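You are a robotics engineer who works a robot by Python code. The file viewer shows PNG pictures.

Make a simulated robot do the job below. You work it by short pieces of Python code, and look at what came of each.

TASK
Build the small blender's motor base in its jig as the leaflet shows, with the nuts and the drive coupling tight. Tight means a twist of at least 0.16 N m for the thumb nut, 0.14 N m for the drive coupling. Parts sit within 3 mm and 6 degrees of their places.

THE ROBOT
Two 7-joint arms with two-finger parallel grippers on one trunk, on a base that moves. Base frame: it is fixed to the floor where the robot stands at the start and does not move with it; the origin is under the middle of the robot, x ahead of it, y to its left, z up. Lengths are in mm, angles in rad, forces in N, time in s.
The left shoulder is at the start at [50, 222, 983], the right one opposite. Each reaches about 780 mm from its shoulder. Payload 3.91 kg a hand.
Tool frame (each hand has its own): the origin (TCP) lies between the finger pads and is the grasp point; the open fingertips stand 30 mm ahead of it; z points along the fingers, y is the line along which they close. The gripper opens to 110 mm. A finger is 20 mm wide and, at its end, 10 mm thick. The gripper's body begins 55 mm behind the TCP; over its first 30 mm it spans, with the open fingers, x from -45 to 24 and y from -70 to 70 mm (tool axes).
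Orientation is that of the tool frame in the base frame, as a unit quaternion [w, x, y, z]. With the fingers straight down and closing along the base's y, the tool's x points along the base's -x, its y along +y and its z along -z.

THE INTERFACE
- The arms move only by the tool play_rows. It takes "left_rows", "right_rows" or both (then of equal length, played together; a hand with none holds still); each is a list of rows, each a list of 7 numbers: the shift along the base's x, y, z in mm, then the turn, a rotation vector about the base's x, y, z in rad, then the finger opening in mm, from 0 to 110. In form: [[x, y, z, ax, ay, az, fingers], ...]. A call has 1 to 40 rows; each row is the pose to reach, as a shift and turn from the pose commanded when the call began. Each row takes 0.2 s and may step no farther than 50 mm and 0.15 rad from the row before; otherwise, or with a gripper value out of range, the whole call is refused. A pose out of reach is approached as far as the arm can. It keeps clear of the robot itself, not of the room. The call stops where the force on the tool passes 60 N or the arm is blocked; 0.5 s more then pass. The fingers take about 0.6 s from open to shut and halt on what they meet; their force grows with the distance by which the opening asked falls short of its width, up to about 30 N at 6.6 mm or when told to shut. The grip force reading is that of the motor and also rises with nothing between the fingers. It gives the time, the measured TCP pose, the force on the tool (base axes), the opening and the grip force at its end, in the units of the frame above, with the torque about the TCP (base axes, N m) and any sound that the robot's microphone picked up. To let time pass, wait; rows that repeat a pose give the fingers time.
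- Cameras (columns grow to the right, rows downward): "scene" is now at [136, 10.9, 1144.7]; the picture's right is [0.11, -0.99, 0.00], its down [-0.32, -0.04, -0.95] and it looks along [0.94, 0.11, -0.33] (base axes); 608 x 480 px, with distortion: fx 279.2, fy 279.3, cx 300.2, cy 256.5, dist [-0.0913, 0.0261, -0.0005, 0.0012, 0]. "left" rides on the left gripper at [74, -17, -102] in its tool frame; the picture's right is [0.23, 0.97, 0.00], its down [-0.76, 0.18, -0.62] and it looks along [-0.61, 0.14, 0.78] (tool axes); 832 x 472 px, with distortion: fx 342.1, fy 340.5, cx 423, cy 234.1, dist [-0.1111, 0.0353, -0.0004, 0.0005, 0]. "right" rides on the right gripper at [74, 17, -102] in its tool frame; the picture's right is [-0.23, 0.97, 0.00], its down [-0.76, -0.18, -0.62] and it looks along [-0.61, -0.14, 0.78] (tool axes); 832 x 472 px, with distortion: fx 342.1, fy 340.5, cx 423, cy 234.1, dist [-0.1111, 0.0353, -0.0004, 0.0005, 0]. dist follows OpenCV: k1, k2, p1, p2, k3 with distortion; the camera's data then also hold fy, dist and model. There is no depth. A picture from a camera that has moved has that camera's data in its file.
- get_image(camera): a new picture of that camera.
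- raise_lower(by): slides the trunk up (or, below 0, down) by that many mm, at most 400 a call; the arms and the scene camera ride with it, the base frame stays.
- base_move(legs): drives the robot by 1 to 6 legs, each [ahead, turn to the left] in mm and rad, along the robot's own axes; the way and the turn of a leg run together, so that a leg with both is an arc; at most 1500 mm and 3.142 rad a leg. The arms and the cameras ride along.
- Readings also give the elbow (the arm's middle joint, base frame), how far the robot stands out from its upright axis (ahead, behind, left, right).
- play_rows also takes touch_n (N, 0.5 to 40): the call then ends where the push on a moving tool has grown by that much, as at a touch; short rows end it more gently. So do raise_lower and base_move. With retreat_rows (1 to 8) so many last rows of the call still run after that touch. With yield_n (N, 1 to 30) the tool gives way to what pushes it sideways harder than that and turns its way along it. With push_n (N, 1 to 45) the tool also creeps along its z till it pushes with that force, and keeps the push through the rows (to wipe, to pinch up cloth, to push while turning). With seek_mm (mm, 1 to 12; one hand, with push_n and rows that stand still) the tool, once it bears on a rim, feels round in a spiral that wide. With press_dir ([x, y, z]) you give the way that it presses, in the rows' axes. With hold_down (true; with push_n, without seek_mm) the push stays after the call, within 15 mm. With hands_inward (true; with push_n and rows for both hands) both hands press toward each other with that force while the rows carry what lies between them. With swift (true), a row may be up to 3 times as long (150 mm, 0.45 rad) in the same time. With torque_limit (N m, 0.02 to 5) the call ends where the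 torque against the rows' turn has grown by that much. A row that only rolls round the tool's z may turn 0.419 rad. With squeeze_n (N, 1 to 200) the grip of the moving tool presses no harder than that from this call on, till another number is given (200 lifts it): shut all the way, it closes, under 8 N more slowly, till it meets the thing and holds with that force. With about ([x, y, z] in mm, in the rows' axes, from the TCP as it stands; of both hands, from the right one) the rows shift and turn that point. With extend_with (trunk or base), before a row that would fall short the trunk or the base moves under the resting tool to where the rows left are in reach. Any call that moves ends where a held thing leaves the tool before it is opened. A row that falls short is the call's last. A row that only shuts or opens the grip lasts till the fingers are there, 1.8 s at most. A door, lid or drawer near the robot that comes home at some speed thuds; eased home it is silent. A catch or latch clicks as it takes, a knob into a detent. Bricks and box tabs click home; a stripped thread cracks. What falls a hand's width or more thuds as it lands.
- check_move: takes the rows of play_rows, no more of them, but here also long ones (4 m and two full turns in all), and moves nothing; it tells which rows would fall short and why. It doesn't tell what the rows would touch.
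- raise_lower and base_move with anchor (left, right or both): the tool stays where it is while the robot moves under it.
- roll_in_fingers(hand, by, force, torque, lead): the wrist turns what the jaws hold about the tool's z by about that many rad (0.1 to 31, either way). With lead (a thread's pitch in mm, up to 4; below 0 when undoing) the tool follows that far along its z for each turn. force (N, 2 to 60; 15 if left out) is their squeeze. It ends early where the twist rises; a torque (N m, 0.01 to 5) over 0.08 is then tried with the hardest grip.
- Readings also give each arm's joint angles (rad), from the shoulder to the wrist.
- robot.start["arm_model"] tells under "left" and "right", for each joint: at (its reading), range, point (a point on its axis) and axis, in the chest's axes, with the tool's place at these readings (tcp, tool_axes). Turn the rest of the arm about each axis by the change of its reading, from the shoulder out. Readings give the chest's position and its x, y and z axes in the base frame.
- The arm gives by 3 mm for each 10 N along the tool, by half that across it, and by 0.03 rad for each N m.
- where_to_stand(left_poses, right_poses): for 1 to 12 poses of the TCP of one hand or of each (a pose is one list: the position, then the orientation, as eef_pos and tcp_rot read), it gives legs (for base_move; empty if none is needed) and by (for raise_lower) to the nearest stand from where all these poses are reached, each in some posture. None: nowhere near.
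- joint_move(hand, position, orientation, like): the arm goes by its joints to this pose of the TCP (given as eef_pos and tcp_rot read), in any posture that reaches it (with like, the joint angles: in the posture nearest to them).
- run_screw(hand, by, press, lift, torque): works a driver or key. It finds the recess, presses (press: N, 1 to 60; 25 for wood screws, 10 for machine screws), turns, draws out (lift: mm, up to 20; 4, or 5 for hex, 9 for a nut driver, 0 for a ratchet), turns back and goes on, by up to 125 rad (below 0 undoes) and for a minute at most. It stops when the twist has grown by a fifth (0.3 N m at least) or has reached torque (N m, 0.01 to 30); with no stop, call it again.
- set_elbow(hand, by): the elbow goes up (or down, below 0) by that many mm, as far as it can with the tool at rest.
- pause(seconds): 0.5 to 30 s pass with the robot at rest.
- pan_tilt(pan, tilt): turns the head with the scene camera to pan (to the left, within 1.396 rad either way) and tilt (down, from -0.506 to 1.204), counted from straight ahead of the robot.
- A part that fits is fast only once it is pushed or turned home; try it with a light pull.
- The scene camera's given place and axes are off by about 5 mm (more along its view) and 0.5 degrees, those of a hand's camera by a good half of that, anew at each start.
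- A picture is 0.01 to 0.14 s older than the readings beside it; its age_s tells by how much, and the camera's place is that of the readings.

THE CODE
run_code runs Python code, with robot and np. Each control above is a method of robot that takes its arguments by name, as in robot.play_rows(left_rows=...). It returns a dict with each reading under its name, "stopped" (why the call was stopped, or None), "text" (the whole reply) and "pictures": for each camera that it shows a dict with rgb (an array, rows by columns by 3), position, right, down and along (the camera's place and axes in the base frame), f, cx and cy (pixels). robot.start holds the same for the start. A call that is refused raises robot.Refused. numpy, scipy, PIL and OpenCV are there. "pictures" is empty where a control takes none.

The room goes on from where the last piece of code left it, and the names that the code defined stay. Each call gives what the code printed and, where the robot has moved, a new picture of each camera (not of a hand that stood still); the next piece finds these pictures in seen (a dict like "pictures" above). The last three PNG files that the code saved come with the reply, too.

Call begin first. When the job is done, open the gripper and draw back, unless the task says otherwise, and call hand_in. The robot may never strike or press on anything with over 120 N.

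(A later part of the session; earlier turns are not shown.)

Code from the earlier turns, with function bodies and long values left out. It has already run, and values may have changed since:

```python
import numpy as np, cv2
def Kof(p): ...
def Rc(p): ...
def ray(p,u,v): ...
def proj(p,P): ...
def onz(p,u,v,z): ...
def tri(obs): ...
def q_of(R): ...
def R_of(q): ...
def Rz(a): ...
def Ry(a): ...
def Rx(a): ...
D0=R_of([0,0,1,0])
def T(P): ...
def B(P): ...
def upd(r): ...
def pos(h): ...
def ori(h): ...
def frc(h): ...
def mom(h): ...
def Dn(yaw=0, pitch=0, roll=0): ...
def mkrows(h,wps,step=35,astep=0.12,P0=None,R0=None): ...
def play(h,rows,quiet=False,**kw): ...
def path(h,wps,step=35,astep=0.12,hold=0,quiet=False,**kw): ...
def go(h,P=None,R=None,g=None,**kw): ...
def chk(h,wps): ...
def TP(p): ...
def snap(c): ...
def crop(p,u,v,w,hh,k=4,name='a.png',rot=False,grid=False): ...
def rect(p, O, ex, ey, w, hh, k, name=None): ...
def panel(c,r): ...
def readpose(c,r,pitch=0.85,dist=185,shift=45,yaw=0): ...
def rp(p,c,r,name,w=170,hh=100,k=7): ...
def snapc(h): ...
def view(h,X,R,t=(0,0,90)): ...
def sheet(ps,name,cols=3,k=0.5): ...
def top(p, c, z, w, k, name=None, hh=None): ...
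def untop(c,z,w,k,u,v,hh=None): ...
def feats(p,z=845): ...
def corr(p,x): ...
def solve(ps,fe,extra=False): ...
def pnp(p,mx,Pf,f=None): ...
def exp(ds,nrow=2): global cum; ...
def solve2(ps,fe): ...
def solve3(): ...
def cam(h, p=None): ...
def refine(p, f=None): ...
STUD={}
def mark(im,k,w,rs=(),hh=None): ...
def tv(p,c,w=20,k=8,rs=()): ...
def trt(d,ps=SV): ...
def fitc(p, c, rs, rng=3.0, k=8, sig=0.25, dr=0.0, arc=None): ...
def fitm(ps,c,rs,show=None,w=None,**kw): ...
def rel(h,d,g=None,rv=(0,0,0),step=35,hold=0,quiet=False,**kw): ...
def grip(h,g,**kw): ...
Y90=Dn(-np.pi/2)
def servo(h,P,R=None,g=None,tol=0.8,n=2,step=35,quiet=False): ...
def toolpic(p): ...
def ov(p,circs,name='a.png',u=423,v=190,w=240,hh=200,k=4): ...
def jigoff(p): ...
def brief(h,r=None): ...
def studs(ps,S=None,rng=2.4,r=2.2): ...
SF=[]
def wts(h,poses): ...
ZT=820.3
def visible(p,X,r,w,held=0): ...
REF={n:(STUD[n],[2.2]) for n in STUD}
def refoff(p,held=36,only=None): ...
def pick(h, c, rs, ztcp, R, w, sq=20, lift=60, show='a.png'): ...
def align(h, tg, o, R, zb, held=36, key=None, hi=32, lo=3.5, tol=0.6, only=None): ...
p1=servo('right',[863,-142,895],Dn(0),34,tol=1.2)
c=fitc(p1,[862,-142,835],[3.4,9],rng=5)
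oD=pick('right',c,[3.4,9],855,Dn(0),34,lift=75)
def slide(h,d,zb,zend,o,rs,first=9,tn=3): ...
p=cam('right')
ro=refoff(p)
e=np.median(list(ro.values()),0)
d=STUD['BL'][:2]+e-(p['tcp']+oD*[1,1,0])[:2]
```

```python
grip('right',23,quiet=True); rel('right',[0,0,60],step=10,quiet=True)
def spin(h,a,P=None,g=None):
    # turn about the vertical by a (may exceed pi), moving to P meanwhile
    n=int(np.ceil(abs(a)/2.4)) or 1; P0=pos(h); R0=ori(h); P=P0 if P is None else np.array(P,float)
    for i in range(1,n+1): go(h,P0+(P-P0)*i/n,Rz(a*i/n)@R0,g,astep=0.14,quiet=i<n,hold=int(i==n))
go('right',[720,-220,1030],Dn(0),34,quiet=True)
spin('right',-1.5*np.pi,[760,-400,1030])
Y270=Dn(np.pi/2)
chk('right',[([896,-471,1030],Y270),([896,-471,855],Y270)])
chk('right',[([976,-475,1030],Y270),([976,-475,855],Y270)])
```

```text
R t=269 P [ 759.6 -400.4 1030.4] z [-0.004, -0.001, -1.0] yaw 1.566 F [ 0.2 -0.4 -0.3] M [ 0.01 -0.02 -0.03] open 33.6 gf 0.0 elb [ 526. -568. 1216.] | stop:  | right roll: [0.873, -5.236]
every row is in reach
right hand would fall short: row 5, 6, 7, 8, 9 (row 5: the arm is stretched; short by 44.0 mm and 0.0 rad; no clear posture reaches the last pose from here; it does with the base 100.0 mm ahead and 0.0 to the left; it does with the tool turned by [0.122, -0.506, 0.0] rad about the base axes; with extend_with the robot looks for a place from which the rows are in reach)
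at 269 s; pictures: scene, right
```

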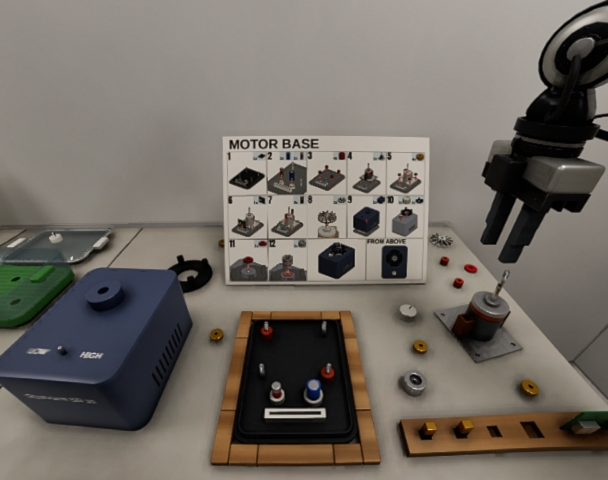

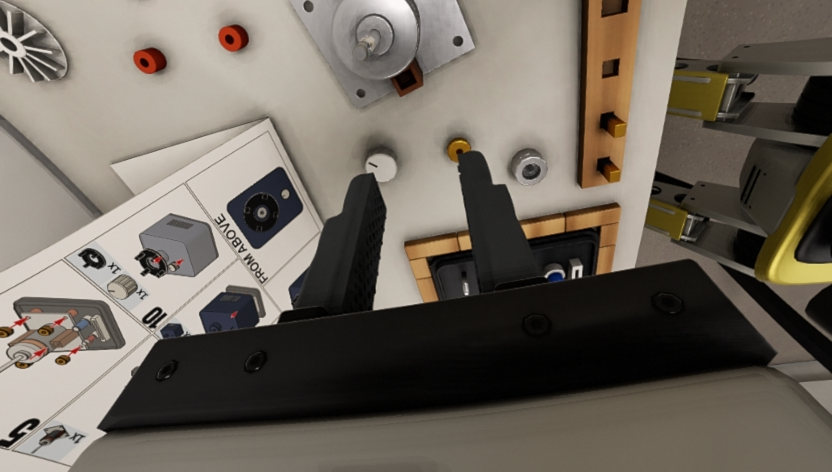

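```python
go('right',[893,-469,1030],Y270,quiet=True)
go('right',[893,-469,960],Y270,step=20)
p1=servo('right',[893,-470,900],Y270,34,tol=1.2,step=15)
c=fitc(p1,[893,-470,835],[3.4,9],rng=5); print(c)
oB=pick('right',c,[3.4,9],855,Y270,34,lift=175)
```

```text
R t=272 P [ 893.2 -467.2  959. ] z [0.003, -0.0, -1.0] yaw 1.569 F [-0.2  0.3  0.3] M [-0.01  0.01  0.  ] open 33.6 gf 0.1 elb [ 606. -515. 1164.] | stop:  | right roll: [1.222, -4.712]
right at [ 892.33 -470.75  900.53] err [-0.67 -0.75  0.53] rot [-2. -5.  8.] it 0 stop None
[ 897.4 -469.5  835. ]
  off [ -1.8    0.55 -19.93] 0.06719061041303576
  off [ -0.67  -0.39 -19.87] 0.13284497583401844
R t=277 P [ 897.6 -470.6  854.2] z [0.004, -0.002, -1.0] yaw 1.579 F [0.2 0.5 0.2] M [-0.02 -0.01 -0.05] open 16.6 gf 17.4 elb [ 623. -517. 1116.] | stop:  | right roll: [1.222, -4.712]
R t=280 P [ 896.2 -469.2 1030.4] z [0.005, -0.003, -1.0] yaw 1.579 F [0.  0.2 0.3] M [-0.    0.04  0.01] open 16.4 gf 17.7 elb [ 610. -499. 1183.] | stop:  | right roll: [1.396, -4.712]
  in hand [  0.    -0.5  -19.96]
at 280 s; pictures: scene, right, a.png
```

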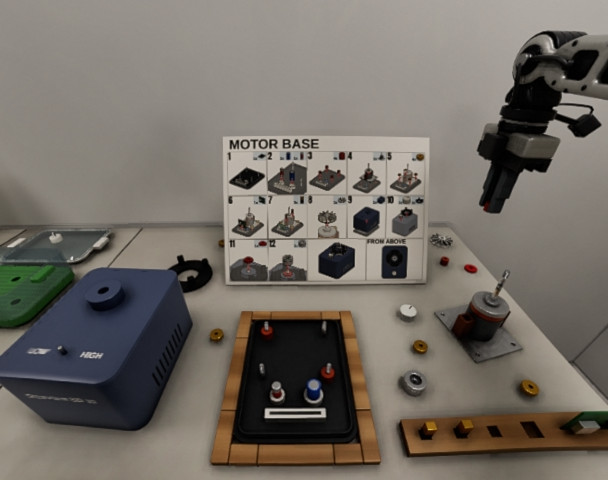

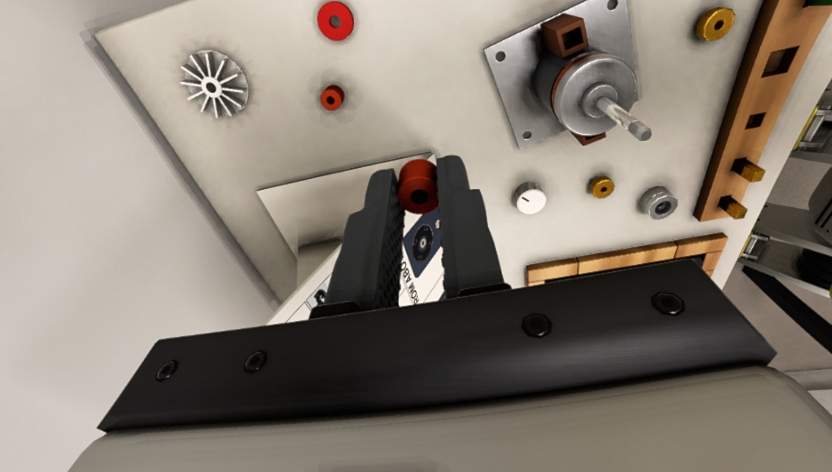

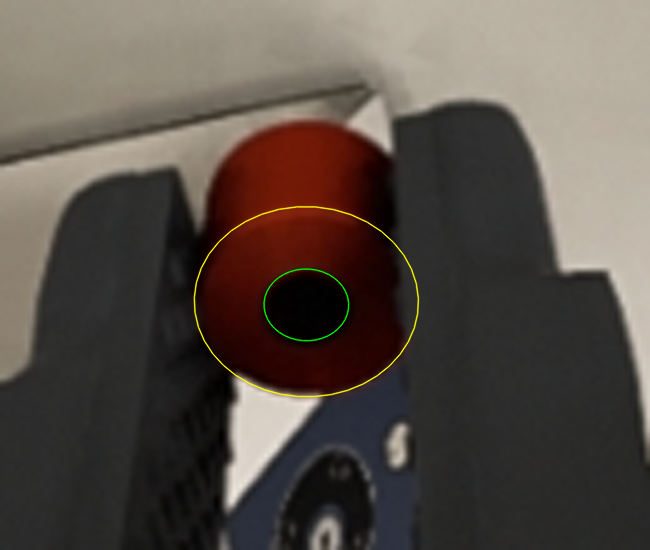

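```python
SF.append(cam('right'))
Y180=Dn(np.pi)
go('right',[760,-330,1030],Y270,quiet=True)
go('right',[690,-100,990],Y180,quiet=True)
p,d=align('right',STUD['FL'],oB,Y180,34.7,key='FL')
b=slide('right',d,34.7,834.3,oB,[3.4,9],tn=4)
```

```text
right at [685.93 -83.23 934.99] err [ 1.13 -0.48  0.69] rot [-5.  0. -3.] it 1 stop None
  refs {'FL': [-1.3, 0.5], 'FR': [-1.2, 0.4], 'cap': [-1.4, 0.3]}
  d [-2.43  1.12]
  refs {'FR': [-2.0, 0.4], 'cap': [-2.2, 0.4]}
  d [-0.71 -0.01] z 2.9915080975570163
  refs {'FR': [-1.4, 1.1], 'cap': [-1.7, 1.2]}
  d [ 0.05 -0.28] z 3.3943769311656524
R t=290 P [683.2 -81.1 896.4] z [0.001, -0.006, -1.0] yaw 3.136 F [-0.3 -0.1 -1. ] M [-0.01  0.01 -0.02] open 16.4 gf 17.9 elb [ 661. -352. 1172.] | stop:  | right roll: [2.094, -4.538]
R t=295 P [683.8 -81.4 867.9] z [0.001, -0.006, -1.0] yaw 3.136 F [ 0.5 -0.8  0.1] M [-0.01  0.    0.  ] open 16.4 gf 17.9 elb [ 663. -350. 1159.] | stop: stopped in row 21 (right hand): the force on the tool changed by as much as was asked | right roll: [1.92, -4.538]
[683.37 -81.72 868.3 ] bottom 833.6014748027884 in hand [  2.8   -2.2  -19.96]
at 295 s; pictures: scene, right, b.png
```

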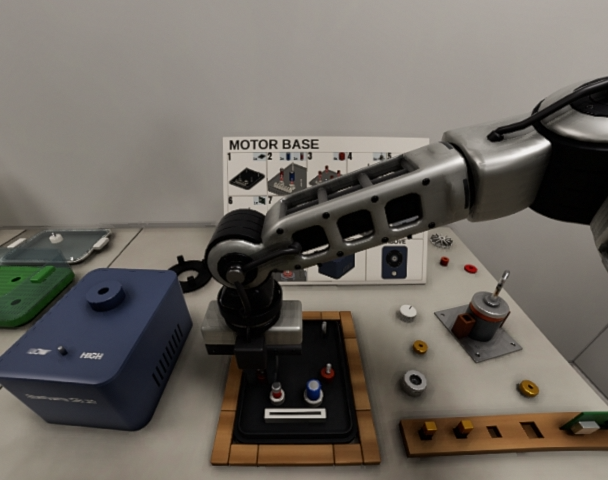

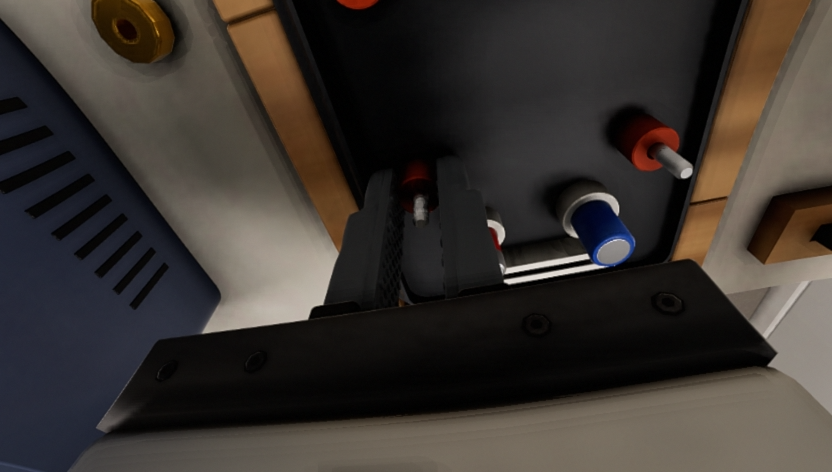

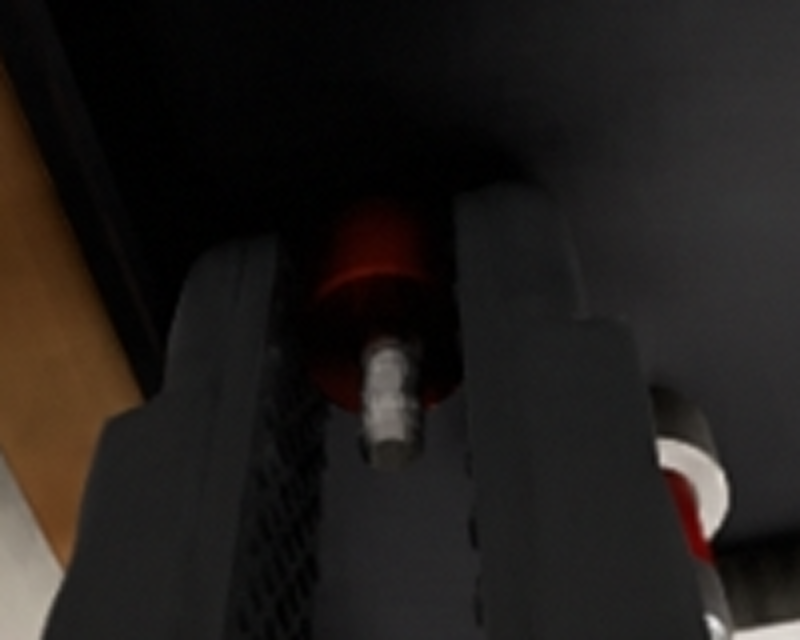

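```python
grip('right',23,quiet=True); rel('right',[0,0,60],step=10,quiet=True)
go('right',[690,-200,1040],Y180,34,quiet=True)
go('right',[650,-420,1060],Dn(np.pi-0.9),34)
r=upd(robot.base_move(legs=[[0,0.4]])); print(r['stopped'],r['robot x, y, heading'],T(r['chest position'])); brief('right');brief('left')
chk('right',[([850,-470,1040],Y270),([976,-475,1030],Y270),([976,-475,855],Y270)])
```

```text
R t=301 P [ 649.5 -419.6 1060.9] z [-0.004, -0.002, -1.0] yaw 2.243 F [0.3 0.6 0.1] M [-0.02 -0.02  0.  ] open 34.4 gf 0.1 elb [ 466. -624. 1164.] | stop:  | right roll: [1.222, -4.887]
None [345.1, -52.4, 0.606] [ 327.52 -128.16 1075.4 ]
R t=303 P [ 736.5 -272.1 1060.5] z [-0.002, -0.006, -1.0] yaw 2.641 F [ 0.3 -0.2 -0.1] M [0.01 0.02 0.02] open 34.4 gf 0.2 elb [ 644. -531. 1166.] | stop:  | 
L t=303 P [ 484.5  256.8 1130.1] z [0.006, -0.003, -1.0] yaw 0.398 F [ 0.2 -0.2 -0.9] M [-0.03 -0.02 -0.02] open 109.9 gf 0.0 elb [ 256.  371. 1184.] | stop:  | 
every row is in reach
at 303 s; pictures: scene, right, left
```

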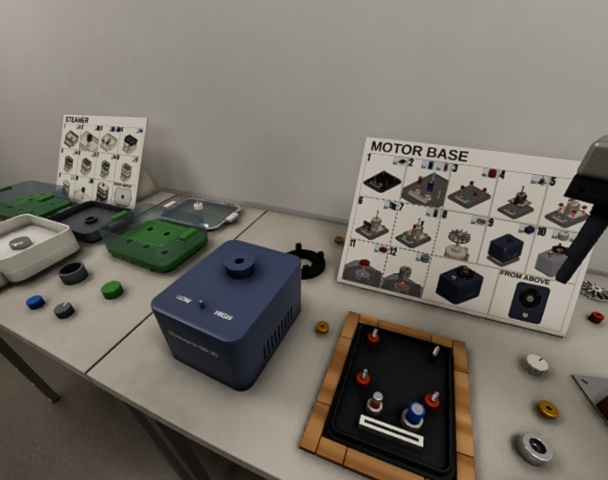

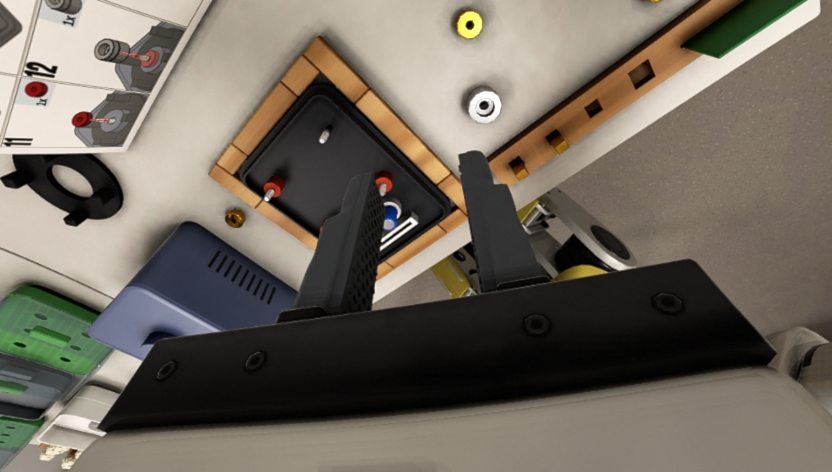

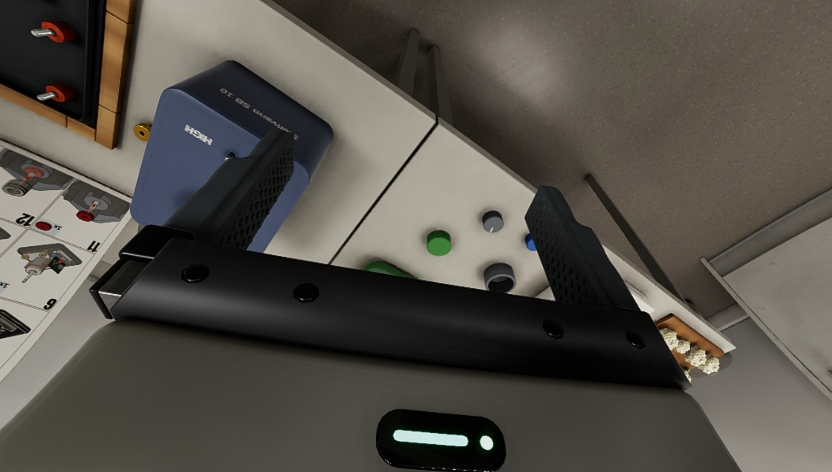

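```python
upd(robot.pan_tilt(pan=-0.55,tilt=0.6))
path('right',[([850,-480,1040],Y270),([976,-485,1030],Y270)],quiet=True)
go('right',[976,-478,900],Y270,step=10,touch_n=4)
p1=cam('right'); SF.append(p1)
c=fitc(p1,[976,-475,835],[3.4,9],rng=5); print(c)
```

```text
R t=313 P [ 975.8 -477.5  900.3] z [0.001, -0.002, -1.0] yaw 1.572 F [ 0.6 -0.6 -0.1] M [-0.03 -0.    0.  ] open 34.4 gf 0.1 elb [ 691. -499. 1109.] | stop:  | right roll: [1.222, -4.712]
[ 975.5 -474.6  835. ]
at 313 s; pictures: scene, right
```

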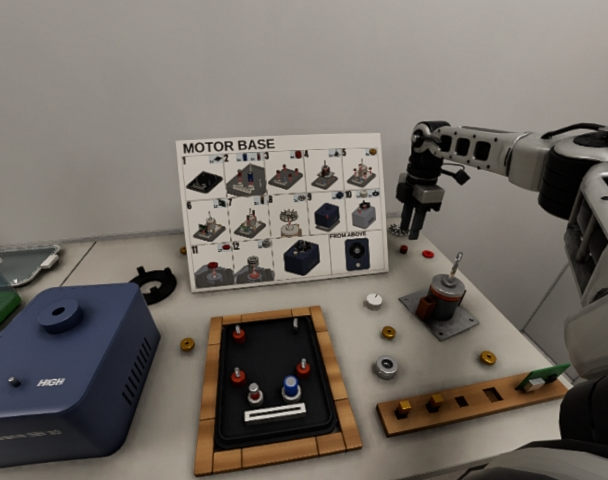

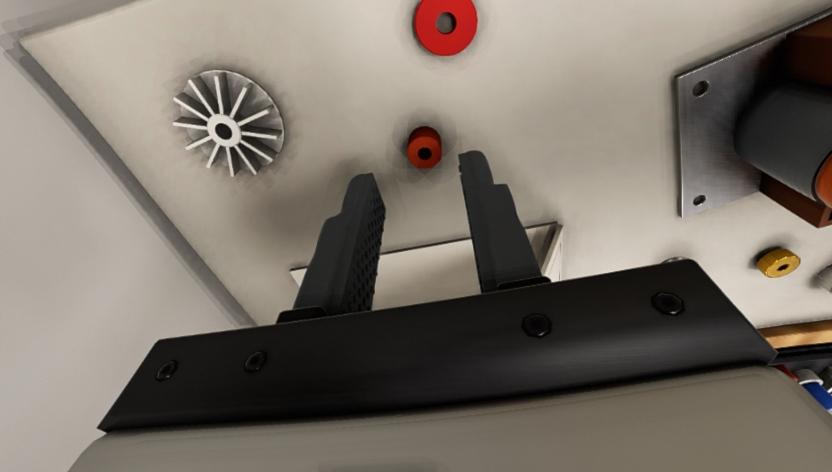

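```python
oC=pick('right',c,[3.4,9],855,Y270,34,lift=60)
if oC is not None:
    SF.append(cam('right'))
    path('right',[([976,-485,1030],Y270),([850,-480,1040],Y270),([760,-330,1030],Y270)],quiet=True)
    go('right',[760,-190,990],Y180,quiet=True); go('right',[760,-180,970],Y90,quiet=True)
    for n in REF: REF[n][0][:2]+=[-1.0,0.3]
    print(STUD)
    p,d=align('right',STUD['BR'],oC,Y90,ZT*0+(835-ZT)-oC[2],key='BR')
```

```text
off [ -0.32  -0.34 -20.15] -0.15196734798996658
R t=317 P [ 976.1 -472.5  855.3] z [0.003, -0.003, -1.0] yaw 1.571 F [-0.4  0.4  1.1] M [ 0.04 -0.02  0.  ] open 17.1 gf 17.7 elb [ 693. -498. 1097.] | stop:  | right roll: [1.222, -4.712]
R t=319 P [ 976.7 -475.4  915.6] z [0.001, -0.004, -1.0] yaw 1.571 F [-0.6 -0.1 -0.4] M [0.   0.01 0.01] open 17.1 gf 17.4 elb [ 691. -501. 1118.] | stop:  | right roll: [1.222, -4.712]
  in hand [ -0.2   -0.6  -20.54]
{'FL': array([683.8 , -81.95, 867.6 ]), 'FR': array([ 683.8 , -174.15,  867.6 ]), 'BL': array([759.8 , -81.85, 867.6 ]), 'BR': array([ 759.8 , -174.05,  867.6 ])}
right at [ 760.68 -173.45  934.9 ] err [0.28 0.8  0.06] rot [-1.  1. -5.] it 0 stop None
  refs {'FR': [-0.4, 0.9], 'BR': [-0.4, 0.7], 'cap': [-0.4, 1.0], 'fuse': [0.8, 0.0]}
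  d [-0.64 -0.01]
  refs {'FR': [-0.6, -0.1], 'cap': [-0.7, 0.3], 'fuse': [-0.4, 0.0]}
  d [-0.44  0.  ] z 4.076268925046293
at 330 s; pictures: scene, right, a.png
```

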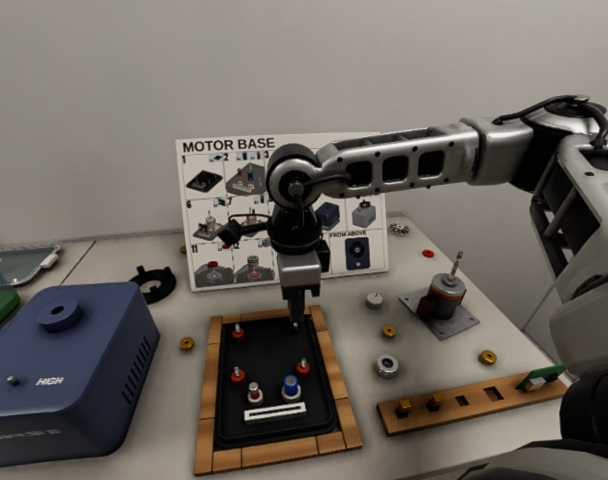

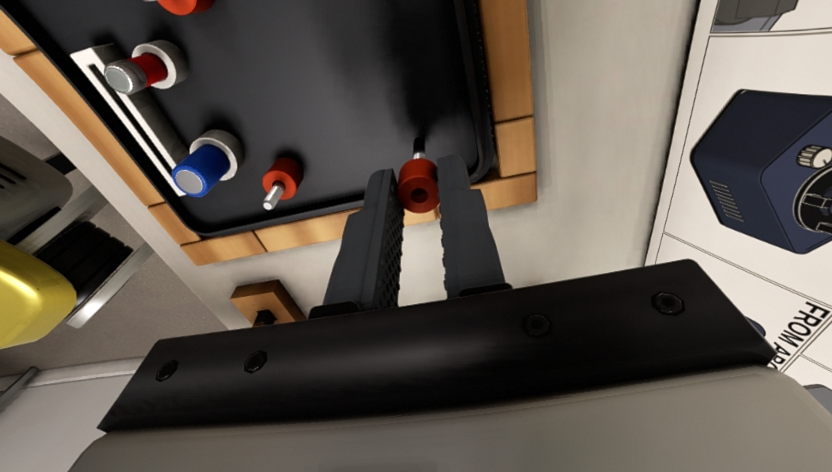

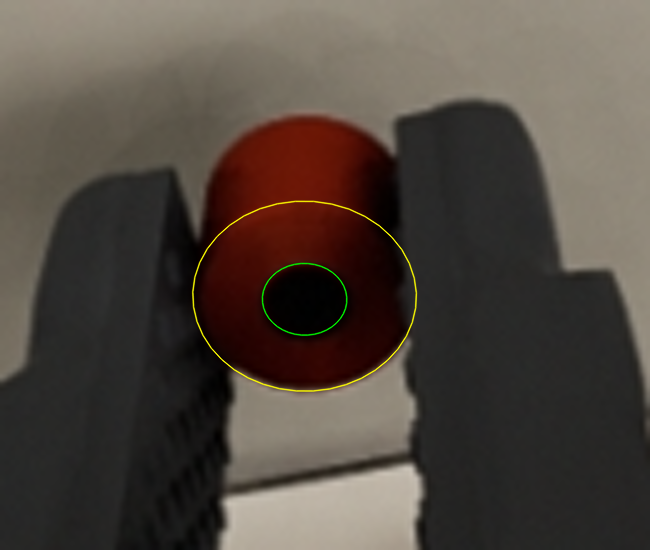

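```python
b=slide('right',d,35.2,834.3,oC,[3.4,9],tn=4)
if b<835.6:
    grip('right',23,quiet=True); rel('right',[0,0,60],step=10,quiet=True)
    go('right',[760,-250,1020],Y90,110,quiet=True)
    SM=[]
    for P,R in[([777,-400,1020],Y90),([777,-440,1010],Dn(-2.3)),([770,-440,1010],Dn(-3.2)),([777,-440,1010],Dn(-1.2)),([760,-447,1010],Dn(-0.1))]:
        go('right',P,R,hold=2,quiet=True); SM.append(cam('right'))
    sheet([top(p,[777,-448],823,150,3) for p in SM+[SF[-2]]],'a.png',3,1)
```

```text
R t=332 P [ 760.7 -172.3  897.8] z [-0.004, -0.001, -1.0] yaw -1.575 F [ 0.3 -1.1  0.8] M [-0.01 -0.01 -0.03] open 17.1 gf 17.8 elb [ 717. -458. 1130.] | stop:  | right roll: [3.142, -2.793]
R t=337 P [ 759.5 -173.7  867.3] z [-0.002, 0.006, -1.0] yaw -1.568 F [ 0.6 -0.1  0.5] M [-0.01  0.03  0.  ] open 17.1 gf 17.8 elb [ 719. -454. 1115.] | stop: stopped in row 22 (right hand): the force on the tool changed by as much as was asked | right roll: [2.967, -2.793]
[ 759.73 -174.05  868.67] bottom 833.4684466636077 in hand [  3.2   -1.   -20.54]
at 356 s; pictures: scene, right, b.png, a.png
```

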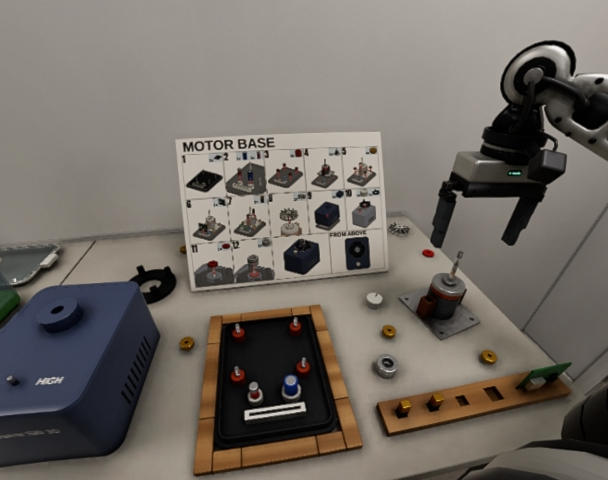

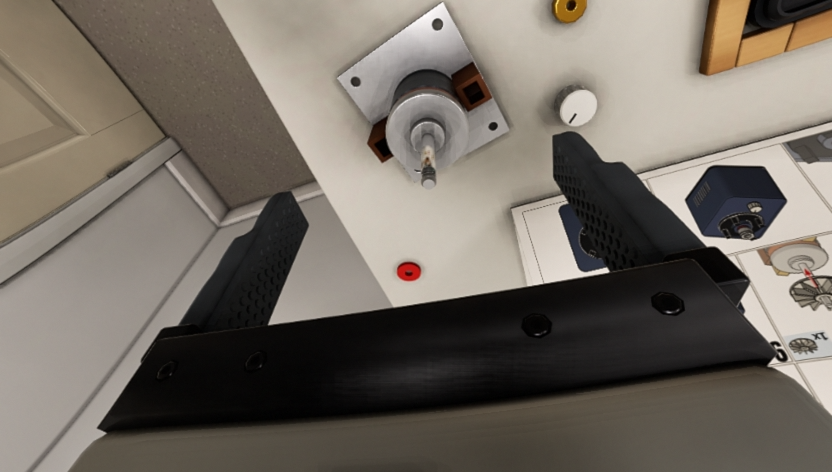

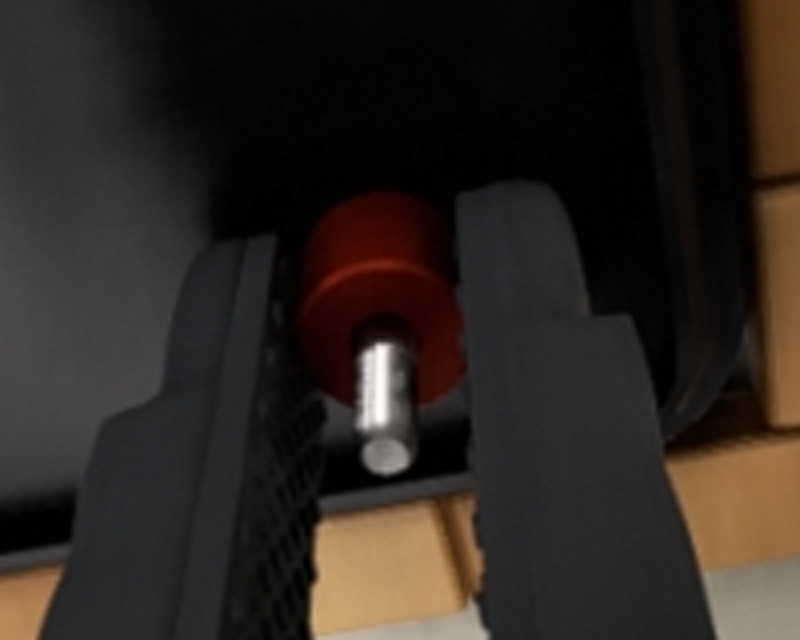

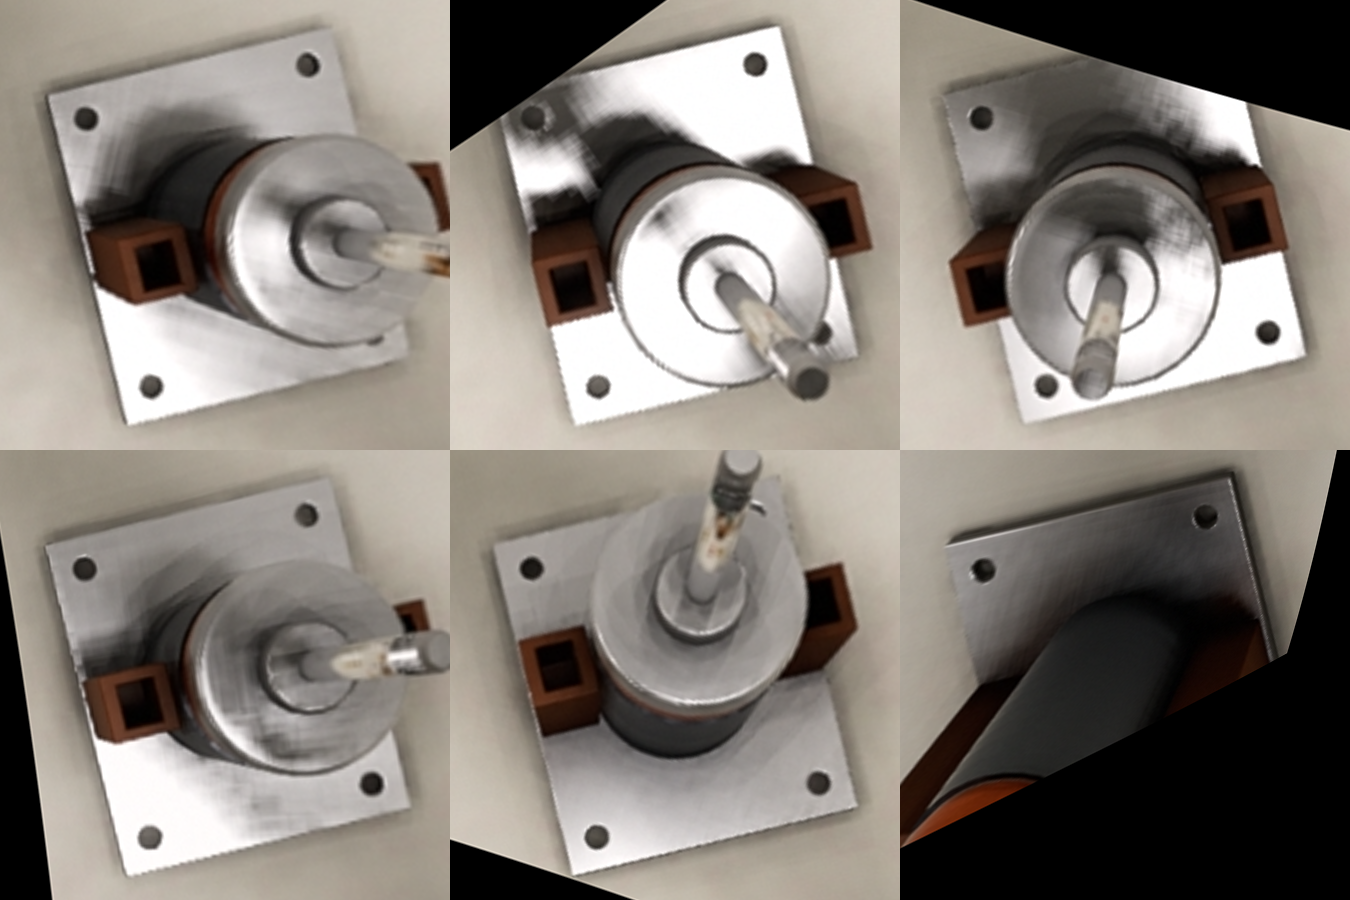

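```python
def tm(d): return tri([(SM[t],*proj(SM[t],untop([777,-448],823,150,3,*uv))) for t,uv in d.items()])
MH=[]
for d_,ids in [({0:(86,118),2:(81,118),3:(84,119),4:(82,118)},(0,2,3,4)),({0:(308,65),1:(305,64),3:(306,65)},(0,1,3)),({1:(372,333),2:(367,332),3:(371,333),4:(368,333)},(2,3,4)),({0:(150,386),1:(148,386),2:(146,385),3:(149,387),4:(146,387)},(0,1,2,3,4))]:
    P,e=tm(d_); P[2]=823.3; cs=np.array([fitc(SM[i],P,[3.7]) for i in ids]); MH.append(cs.mean(0)); print(cs.mean(0),cs.std(0),fitc(SM[3],P,[3.7],dr=.6)[1])
MH=np.array(MH); MC=MH.mean(0); v=(MH[1]-MH[0])+(MH[2]-MH[3]); w_=(MH[0]-MH[3])+(MH[1]-MH[2]); MY=(np.arctan2(v[1],v[0])+np.arctan2(w_[1],w_[0])-np.pi/2)/2
print(MC,MY,np.linalg.norm(v)/2,np.linalg.norm(w_)/2)
print('shaft',tm({1:(361,383),2:(192,382),4:(290,15)}))
print('boss',tm({0:(347,245),1:(279,287),2:(211,287),3:(318,219),4:(253,142)}))
print('holder+',tm({0:(158,266),1:(122,288),3:(140,254),4:(108,214)}))
print('holder-',tm({1:(385,222),2:(346,225),4:(370,150)}))
sheet([tv(p,[*MC[:2],z],100,3,(3,4,10,25,26)) for z in(884,888) for p in SM[:4]],'a.png',4,1)
u=np.array([np.cos(MY),np.sin(MY),0]); n_=np.array([-u[1],u[0],0])
rect(SF[-2],np.r_[MC[:2],970]-60*u,u,[0,0,-1],120,160,4,'b.png');
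```

```text
[ 812.42 -400.85  823.3 ] [0.16 0.6  0.  ] 0.15000000000000013
[ 830.23 -475.06  823.3 ] [0.17 0.33 0.  ] 1.1102230246251565e-16
[ 740.93 -496.14  823.3 ] [0.25 0.5  0.  ] 1.1102230246251565e-16
[ 723.08 -422.51  823.3 ] [0.25 0.57 0.  ] 0.15000000000000013
[ 776.66 -448.64  823.3 ] -1.3350157682082728 76.0384679697949 91.837870344705
shaft (array([ 776.32, -448.38,  954.09]), [[-1.0, -0.7], [0.3, 0.2], [-0.8, 0.6]])
boss (array([ 776.4 , -448.81,  896.25]), [[0.1, -0.3], [-0.0, 1.2], [1.4, 0.7], [1.3, -2.0], [-0.3, 0.9]])
holder+ (array([ 767.58, -411.57,  865.62]), [[-0.3, -0.4], [-0.0, 0.7], [0.8, -0.5], [-0.6, 0.4]])
holder- (array([ 786.08, -485.29,  865.31]), [[-1.2, 0.1], [1.1, -0.7], [0.4, 0.4]])
at 356 s; pictures: a.png, b.png
```

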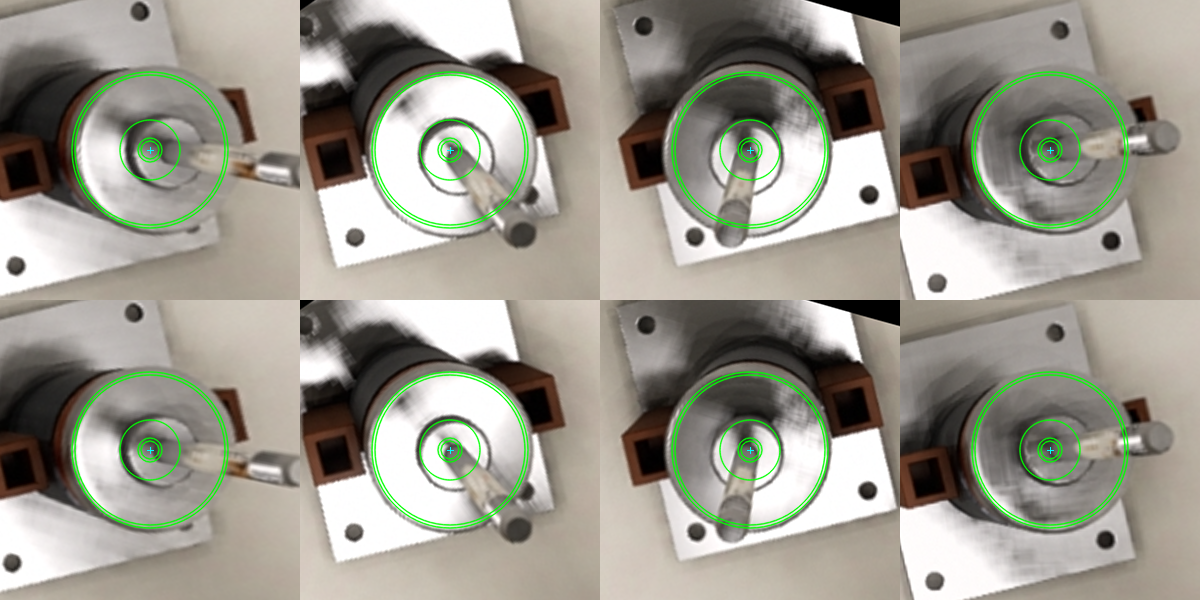

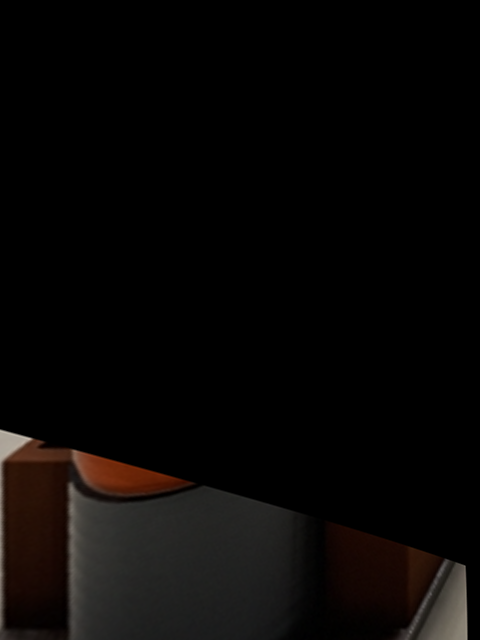

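```python
RM=Dn(MY)
go('right',[*MC[:2],1000],RM,80,quiet=True)
p1=servo('right',[*MC[:2],945],RM,80,step=12)
print([ (fitc(p1,h_,[3.7])-h_).round(1) for h_ in MH[[0,3]]])
rel('right',np.r_[MC[:2],903]-p1['tcp'],step=4,touch_n=3,hold=1)
p2=cam('right'); e=[ (fitc(p2,h_,[3.7])-h_).round(1) for h_ in MH[[0,3]]]; print(e, p2['tcp'], MC+np.mean(e,0)-p2['tcp'])
ov(p2,[(h_,3.7) for h_ in MH]+[([*MC[:2],890.5],26.5)],w=340,hh=280,v=170,k=3);
```

```text
right at [ 776.96 -448.6   945.4 ] err [0.29 0.04 0.4 ] rot [6. 1. 0.] it 2 stop None
[array([ 0. , -0.1,  0. ]), array([ 0.2, -0.1,  0. ])]
R t=364 P [ 777.9 -449.5  903.6] z [-0.0, 0.006, -1.0] yaw -1.337 F [-0.9 -0.1 -0.6] M [0.04 0.02 0.  ] open 80.1 gf 0.1 elb [ 532. -601. 1077.] | stop:  | right roll: [4.189, -1.745]
[array([ 0.4, -0.2,  0. ]), array([ 0.2, -0.1,  0. ])] [ 777.7  -449.57  904.14] [ -0.74   0.78 -80.84]
at 364 s; pictures: scene, right, a.png
```

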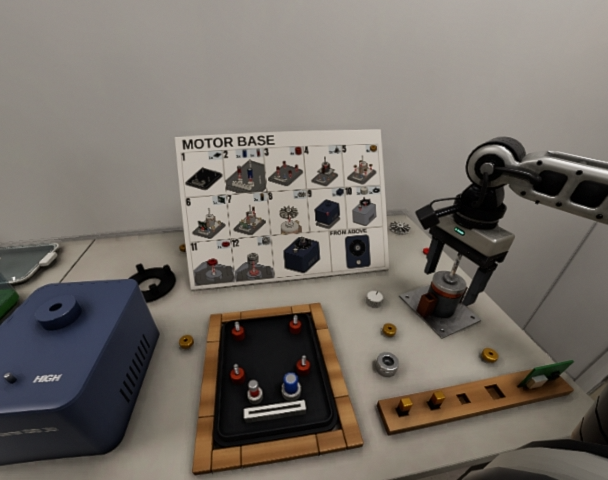

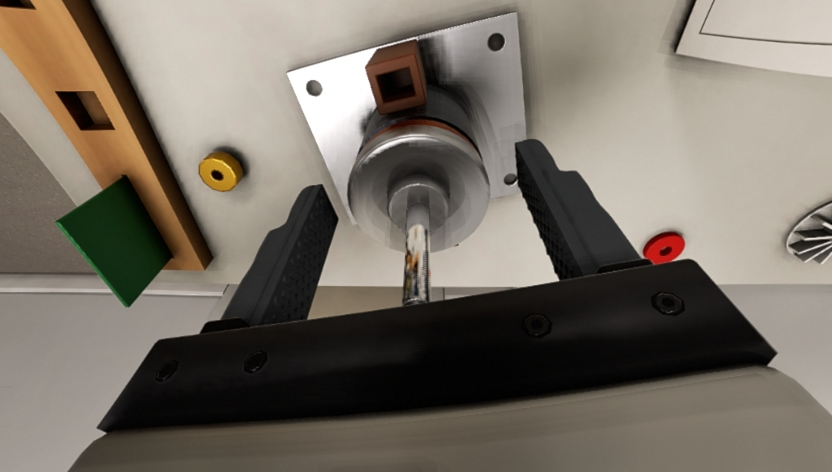

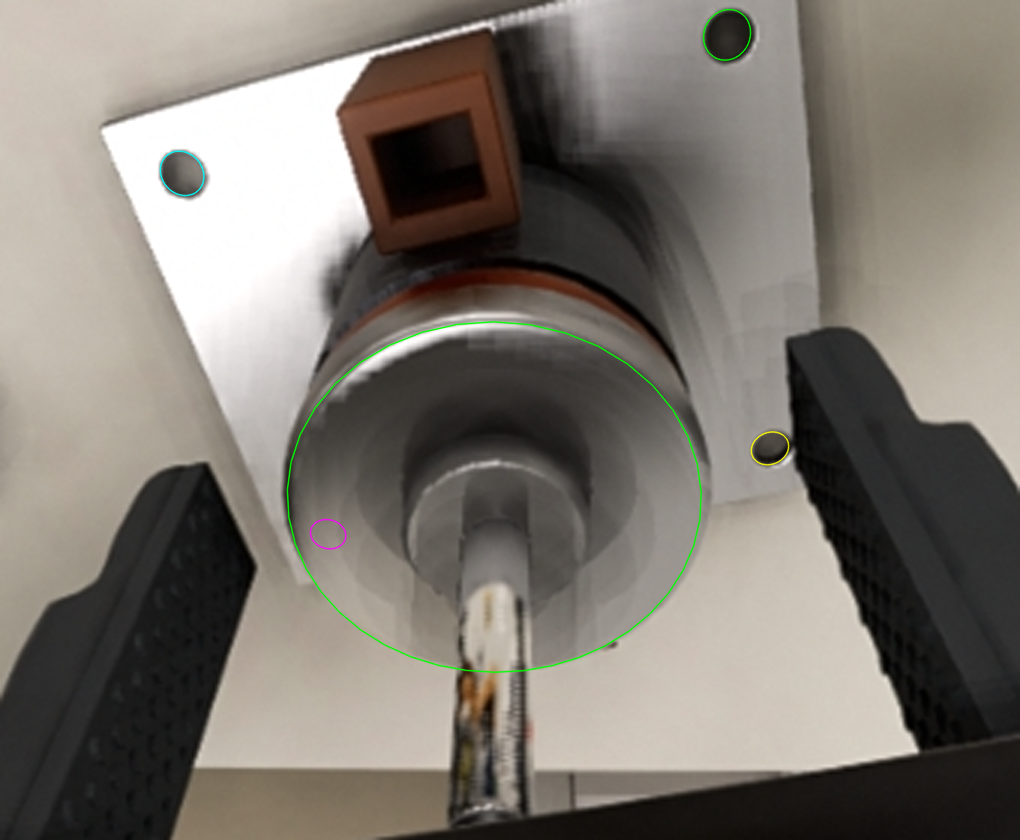

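```python
rel('right',[-0.6,0.6,-1],hold=1,quiet=True)
grip('right',0,squeeze_n=200); p3=cam('right'); zh=823.3-p3['tcp'][2]
def holes(p):
    q=toolpic(p); return np.array([fitc(q,[-38,s*46,zh],[3.7],rng=3.5) for s in(1,-1)])
print(zh,holes(p3))
rel('right',[0,0,15],step=3,hold=3)
p4=cam('right'); print(holes(p4))
rel('right',[0,0,70],step=10,hold=3)
p4=cam('right'); print(holes(p4))
```

```text
R t=366 P [ 775.4 -448.6  902.3] z [-0.0, 0.006, -1.0] yaw -1.337 F [0.3 0.4 0.1] M [ 0.03 -0.05  0.03] open 55.3 gf 30.2 elb [ 532. -601. 1077.] | stop:  | right roll: [4.189, -1.745]
-78.45451527496789 [[-37.4   45.7  -78.45]
 [-37.3  -46.2  -78.45]]
R t=367 P [ 778.  -449.3  916.5] z [-0.004, 0.007, -1.0] yaw -1.337 F [-0.1  0.7 -7.1] M [-0.    0.03  0.02] open 55.3 gf 30.6 elb [ 534. -603. 1075.] | stop:  | right roll: [4.189, -1.745]
[[-37.5   45.8  -78.45]
 [-37.3  -46.2  -78.45]]
R t=370 P [ 775.6 -448.2  985.9] z [-0.001, 0.007, -1.0] yaw -1.337 F [ 0.6  0.1 -8.3] M [-0.01 -0.03  0.01] open 55.3 gf 30.2 elb [ 552. -599. 1078.] | stop:  | right roll: [4.014, -1.745]
[[-37.5   46.1  -78.45]
 [-37.7  -46.3  -78.45]]
at 370 s; pictures: scene, right
```

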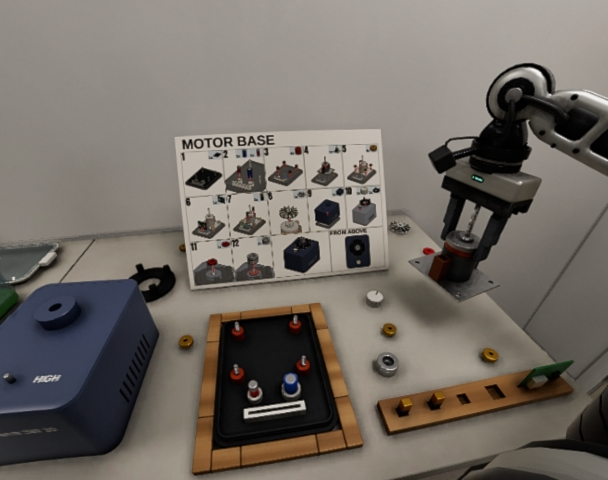

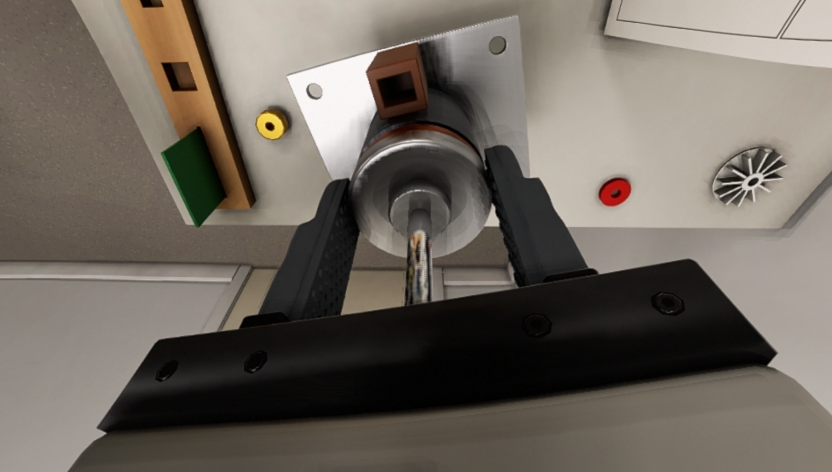

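```python
SC=np.mean(list(STUD.values()),0)
go('right',[745,-300,1000],Dn(-0.7),step=20,astep=0.08,quiet=True)
go('right',[SC[0]-0.5,SC[1],1000],Dn(0),step=20,astep=0.08)
p=servo('right',[SC[0]-0.5,SC[1],958],Dn(0),step=8,tol=1.2,n=1)
def moterr(p):
    hs=holes(p); W=np.array([p['tcp']+p['Rt']@D0.T@h_ for h_ in hs])
    e=np.array([fitc(p,REF[n][0],REF[n][1],rng=2.4)-REF[n][0] for n in('fuse','cap')])
    d=np.array([STUD['FL'],STUD['FR']])+e.mean(0)-W
    print('holes',hs[:,:2].ravel(),'refs',e[:,:2].ravel(),'d',d.ravel(),'tool z',np.round(p['Rt'][:,2],4).tolist()); return d,e,W
d,e,W=moterr(p)
ov(p,[(REF['cap'][0]+e[1],6.2),(REF['fuse'][0]+e[0],4.4),(W[0],3.7),(W[1],3.7)],w=340,hh=200,v=100,k=4);
```

```text
R t=374 P [ 719.  -126.2 1001. ] z [-0.004, 0.004, -1.0] yaw -0.004 F [ 0.4 -0.5 -7.9] M [ 0.04 -0.02  0.01] open 55.3 gf 30.3 elb [ 738. -405. 1116.] | stop:  | right roll: [4.538, -1.571]
right at [ 721.37 -129.08  958.55] err [ 0.07 -1.08  0.55] rot [ 3. -2.  5.] it 1 stop None
holes [-37.5  45.8 -37.4 -46.1] refs [ 2.6 -2.   1.4 -0.7] d [  2.02  -0.1  -12.58   1.45  -0.4  -12.26] tool z [0.0018, 0.0035, -1.0]
at 376 s; pictures: scene, right, a.png
```

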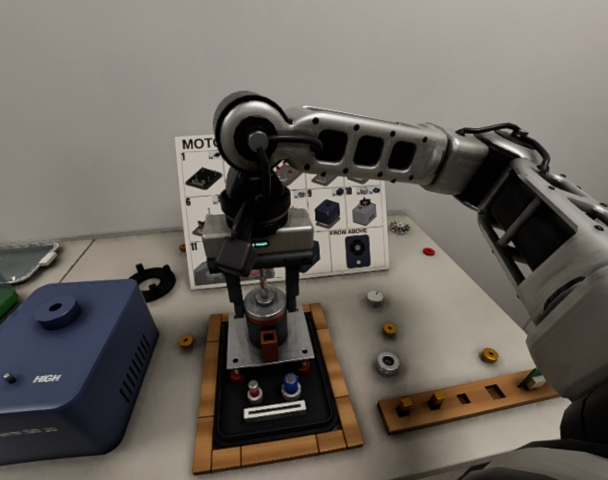

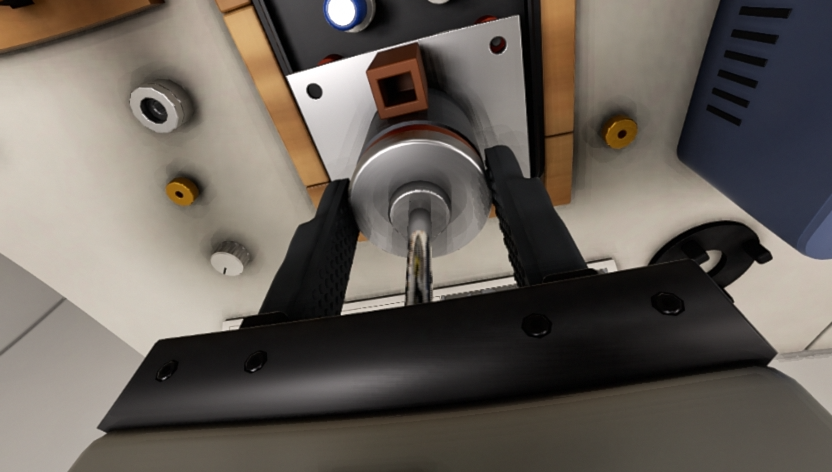

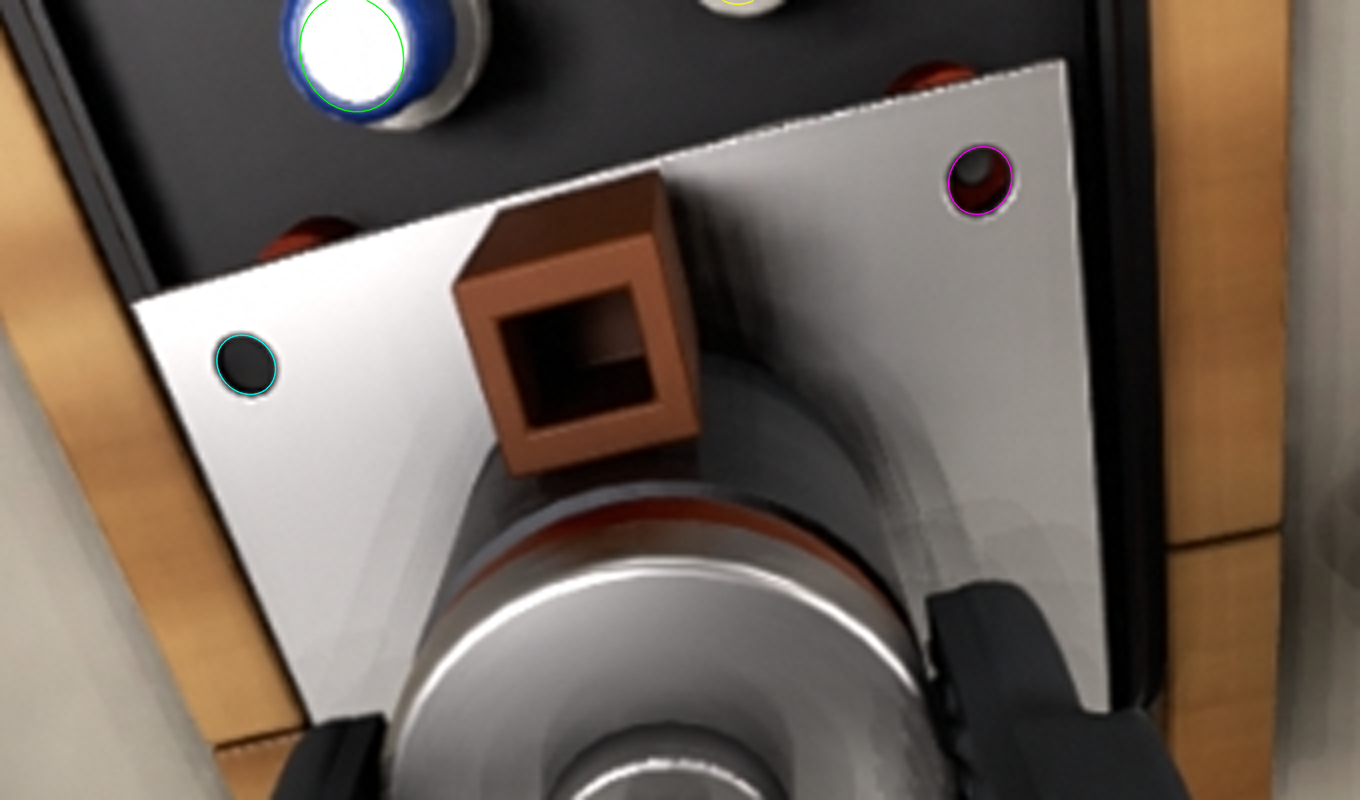

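```python
rel('right',[0.6,0.2,-7.3],step=2,touch_n=3,hold=1)
def through(p,name='a.png'):
    hs=holes(p); W=np.array([p['tcp']+p['Rt']@D0.T@h_ for h_ in hs]); print(p['tcp'],W.ravel())
    ims=[]
    for w_ in W:
        im=top(p,[*w_[:2],867.6],867.6,16,30); ims.append(mark(im,30,16,(2.2,3.7)))
    sheet(ims,name,2,1); return W
p=cam('right'); W=through(p)
```

```text
R t=377 P [ 721.6 -128.5  950.8] z [0.002, 0.004, -1.0] yaw 0.004 F [-0.3 -0.  -7.5] M [-0.03  0.04  0.02] open 55.3 gf 29.8 elb [ 737. -414. 1092.] | stop:  | right roll: [4.538, -1.571]
[ 721.85 -128.24  951.04] [ 684.28  -82.44  872.63  684.99 -174.34  872.37]
at 377 s; pictures: scene, right, a.png
```

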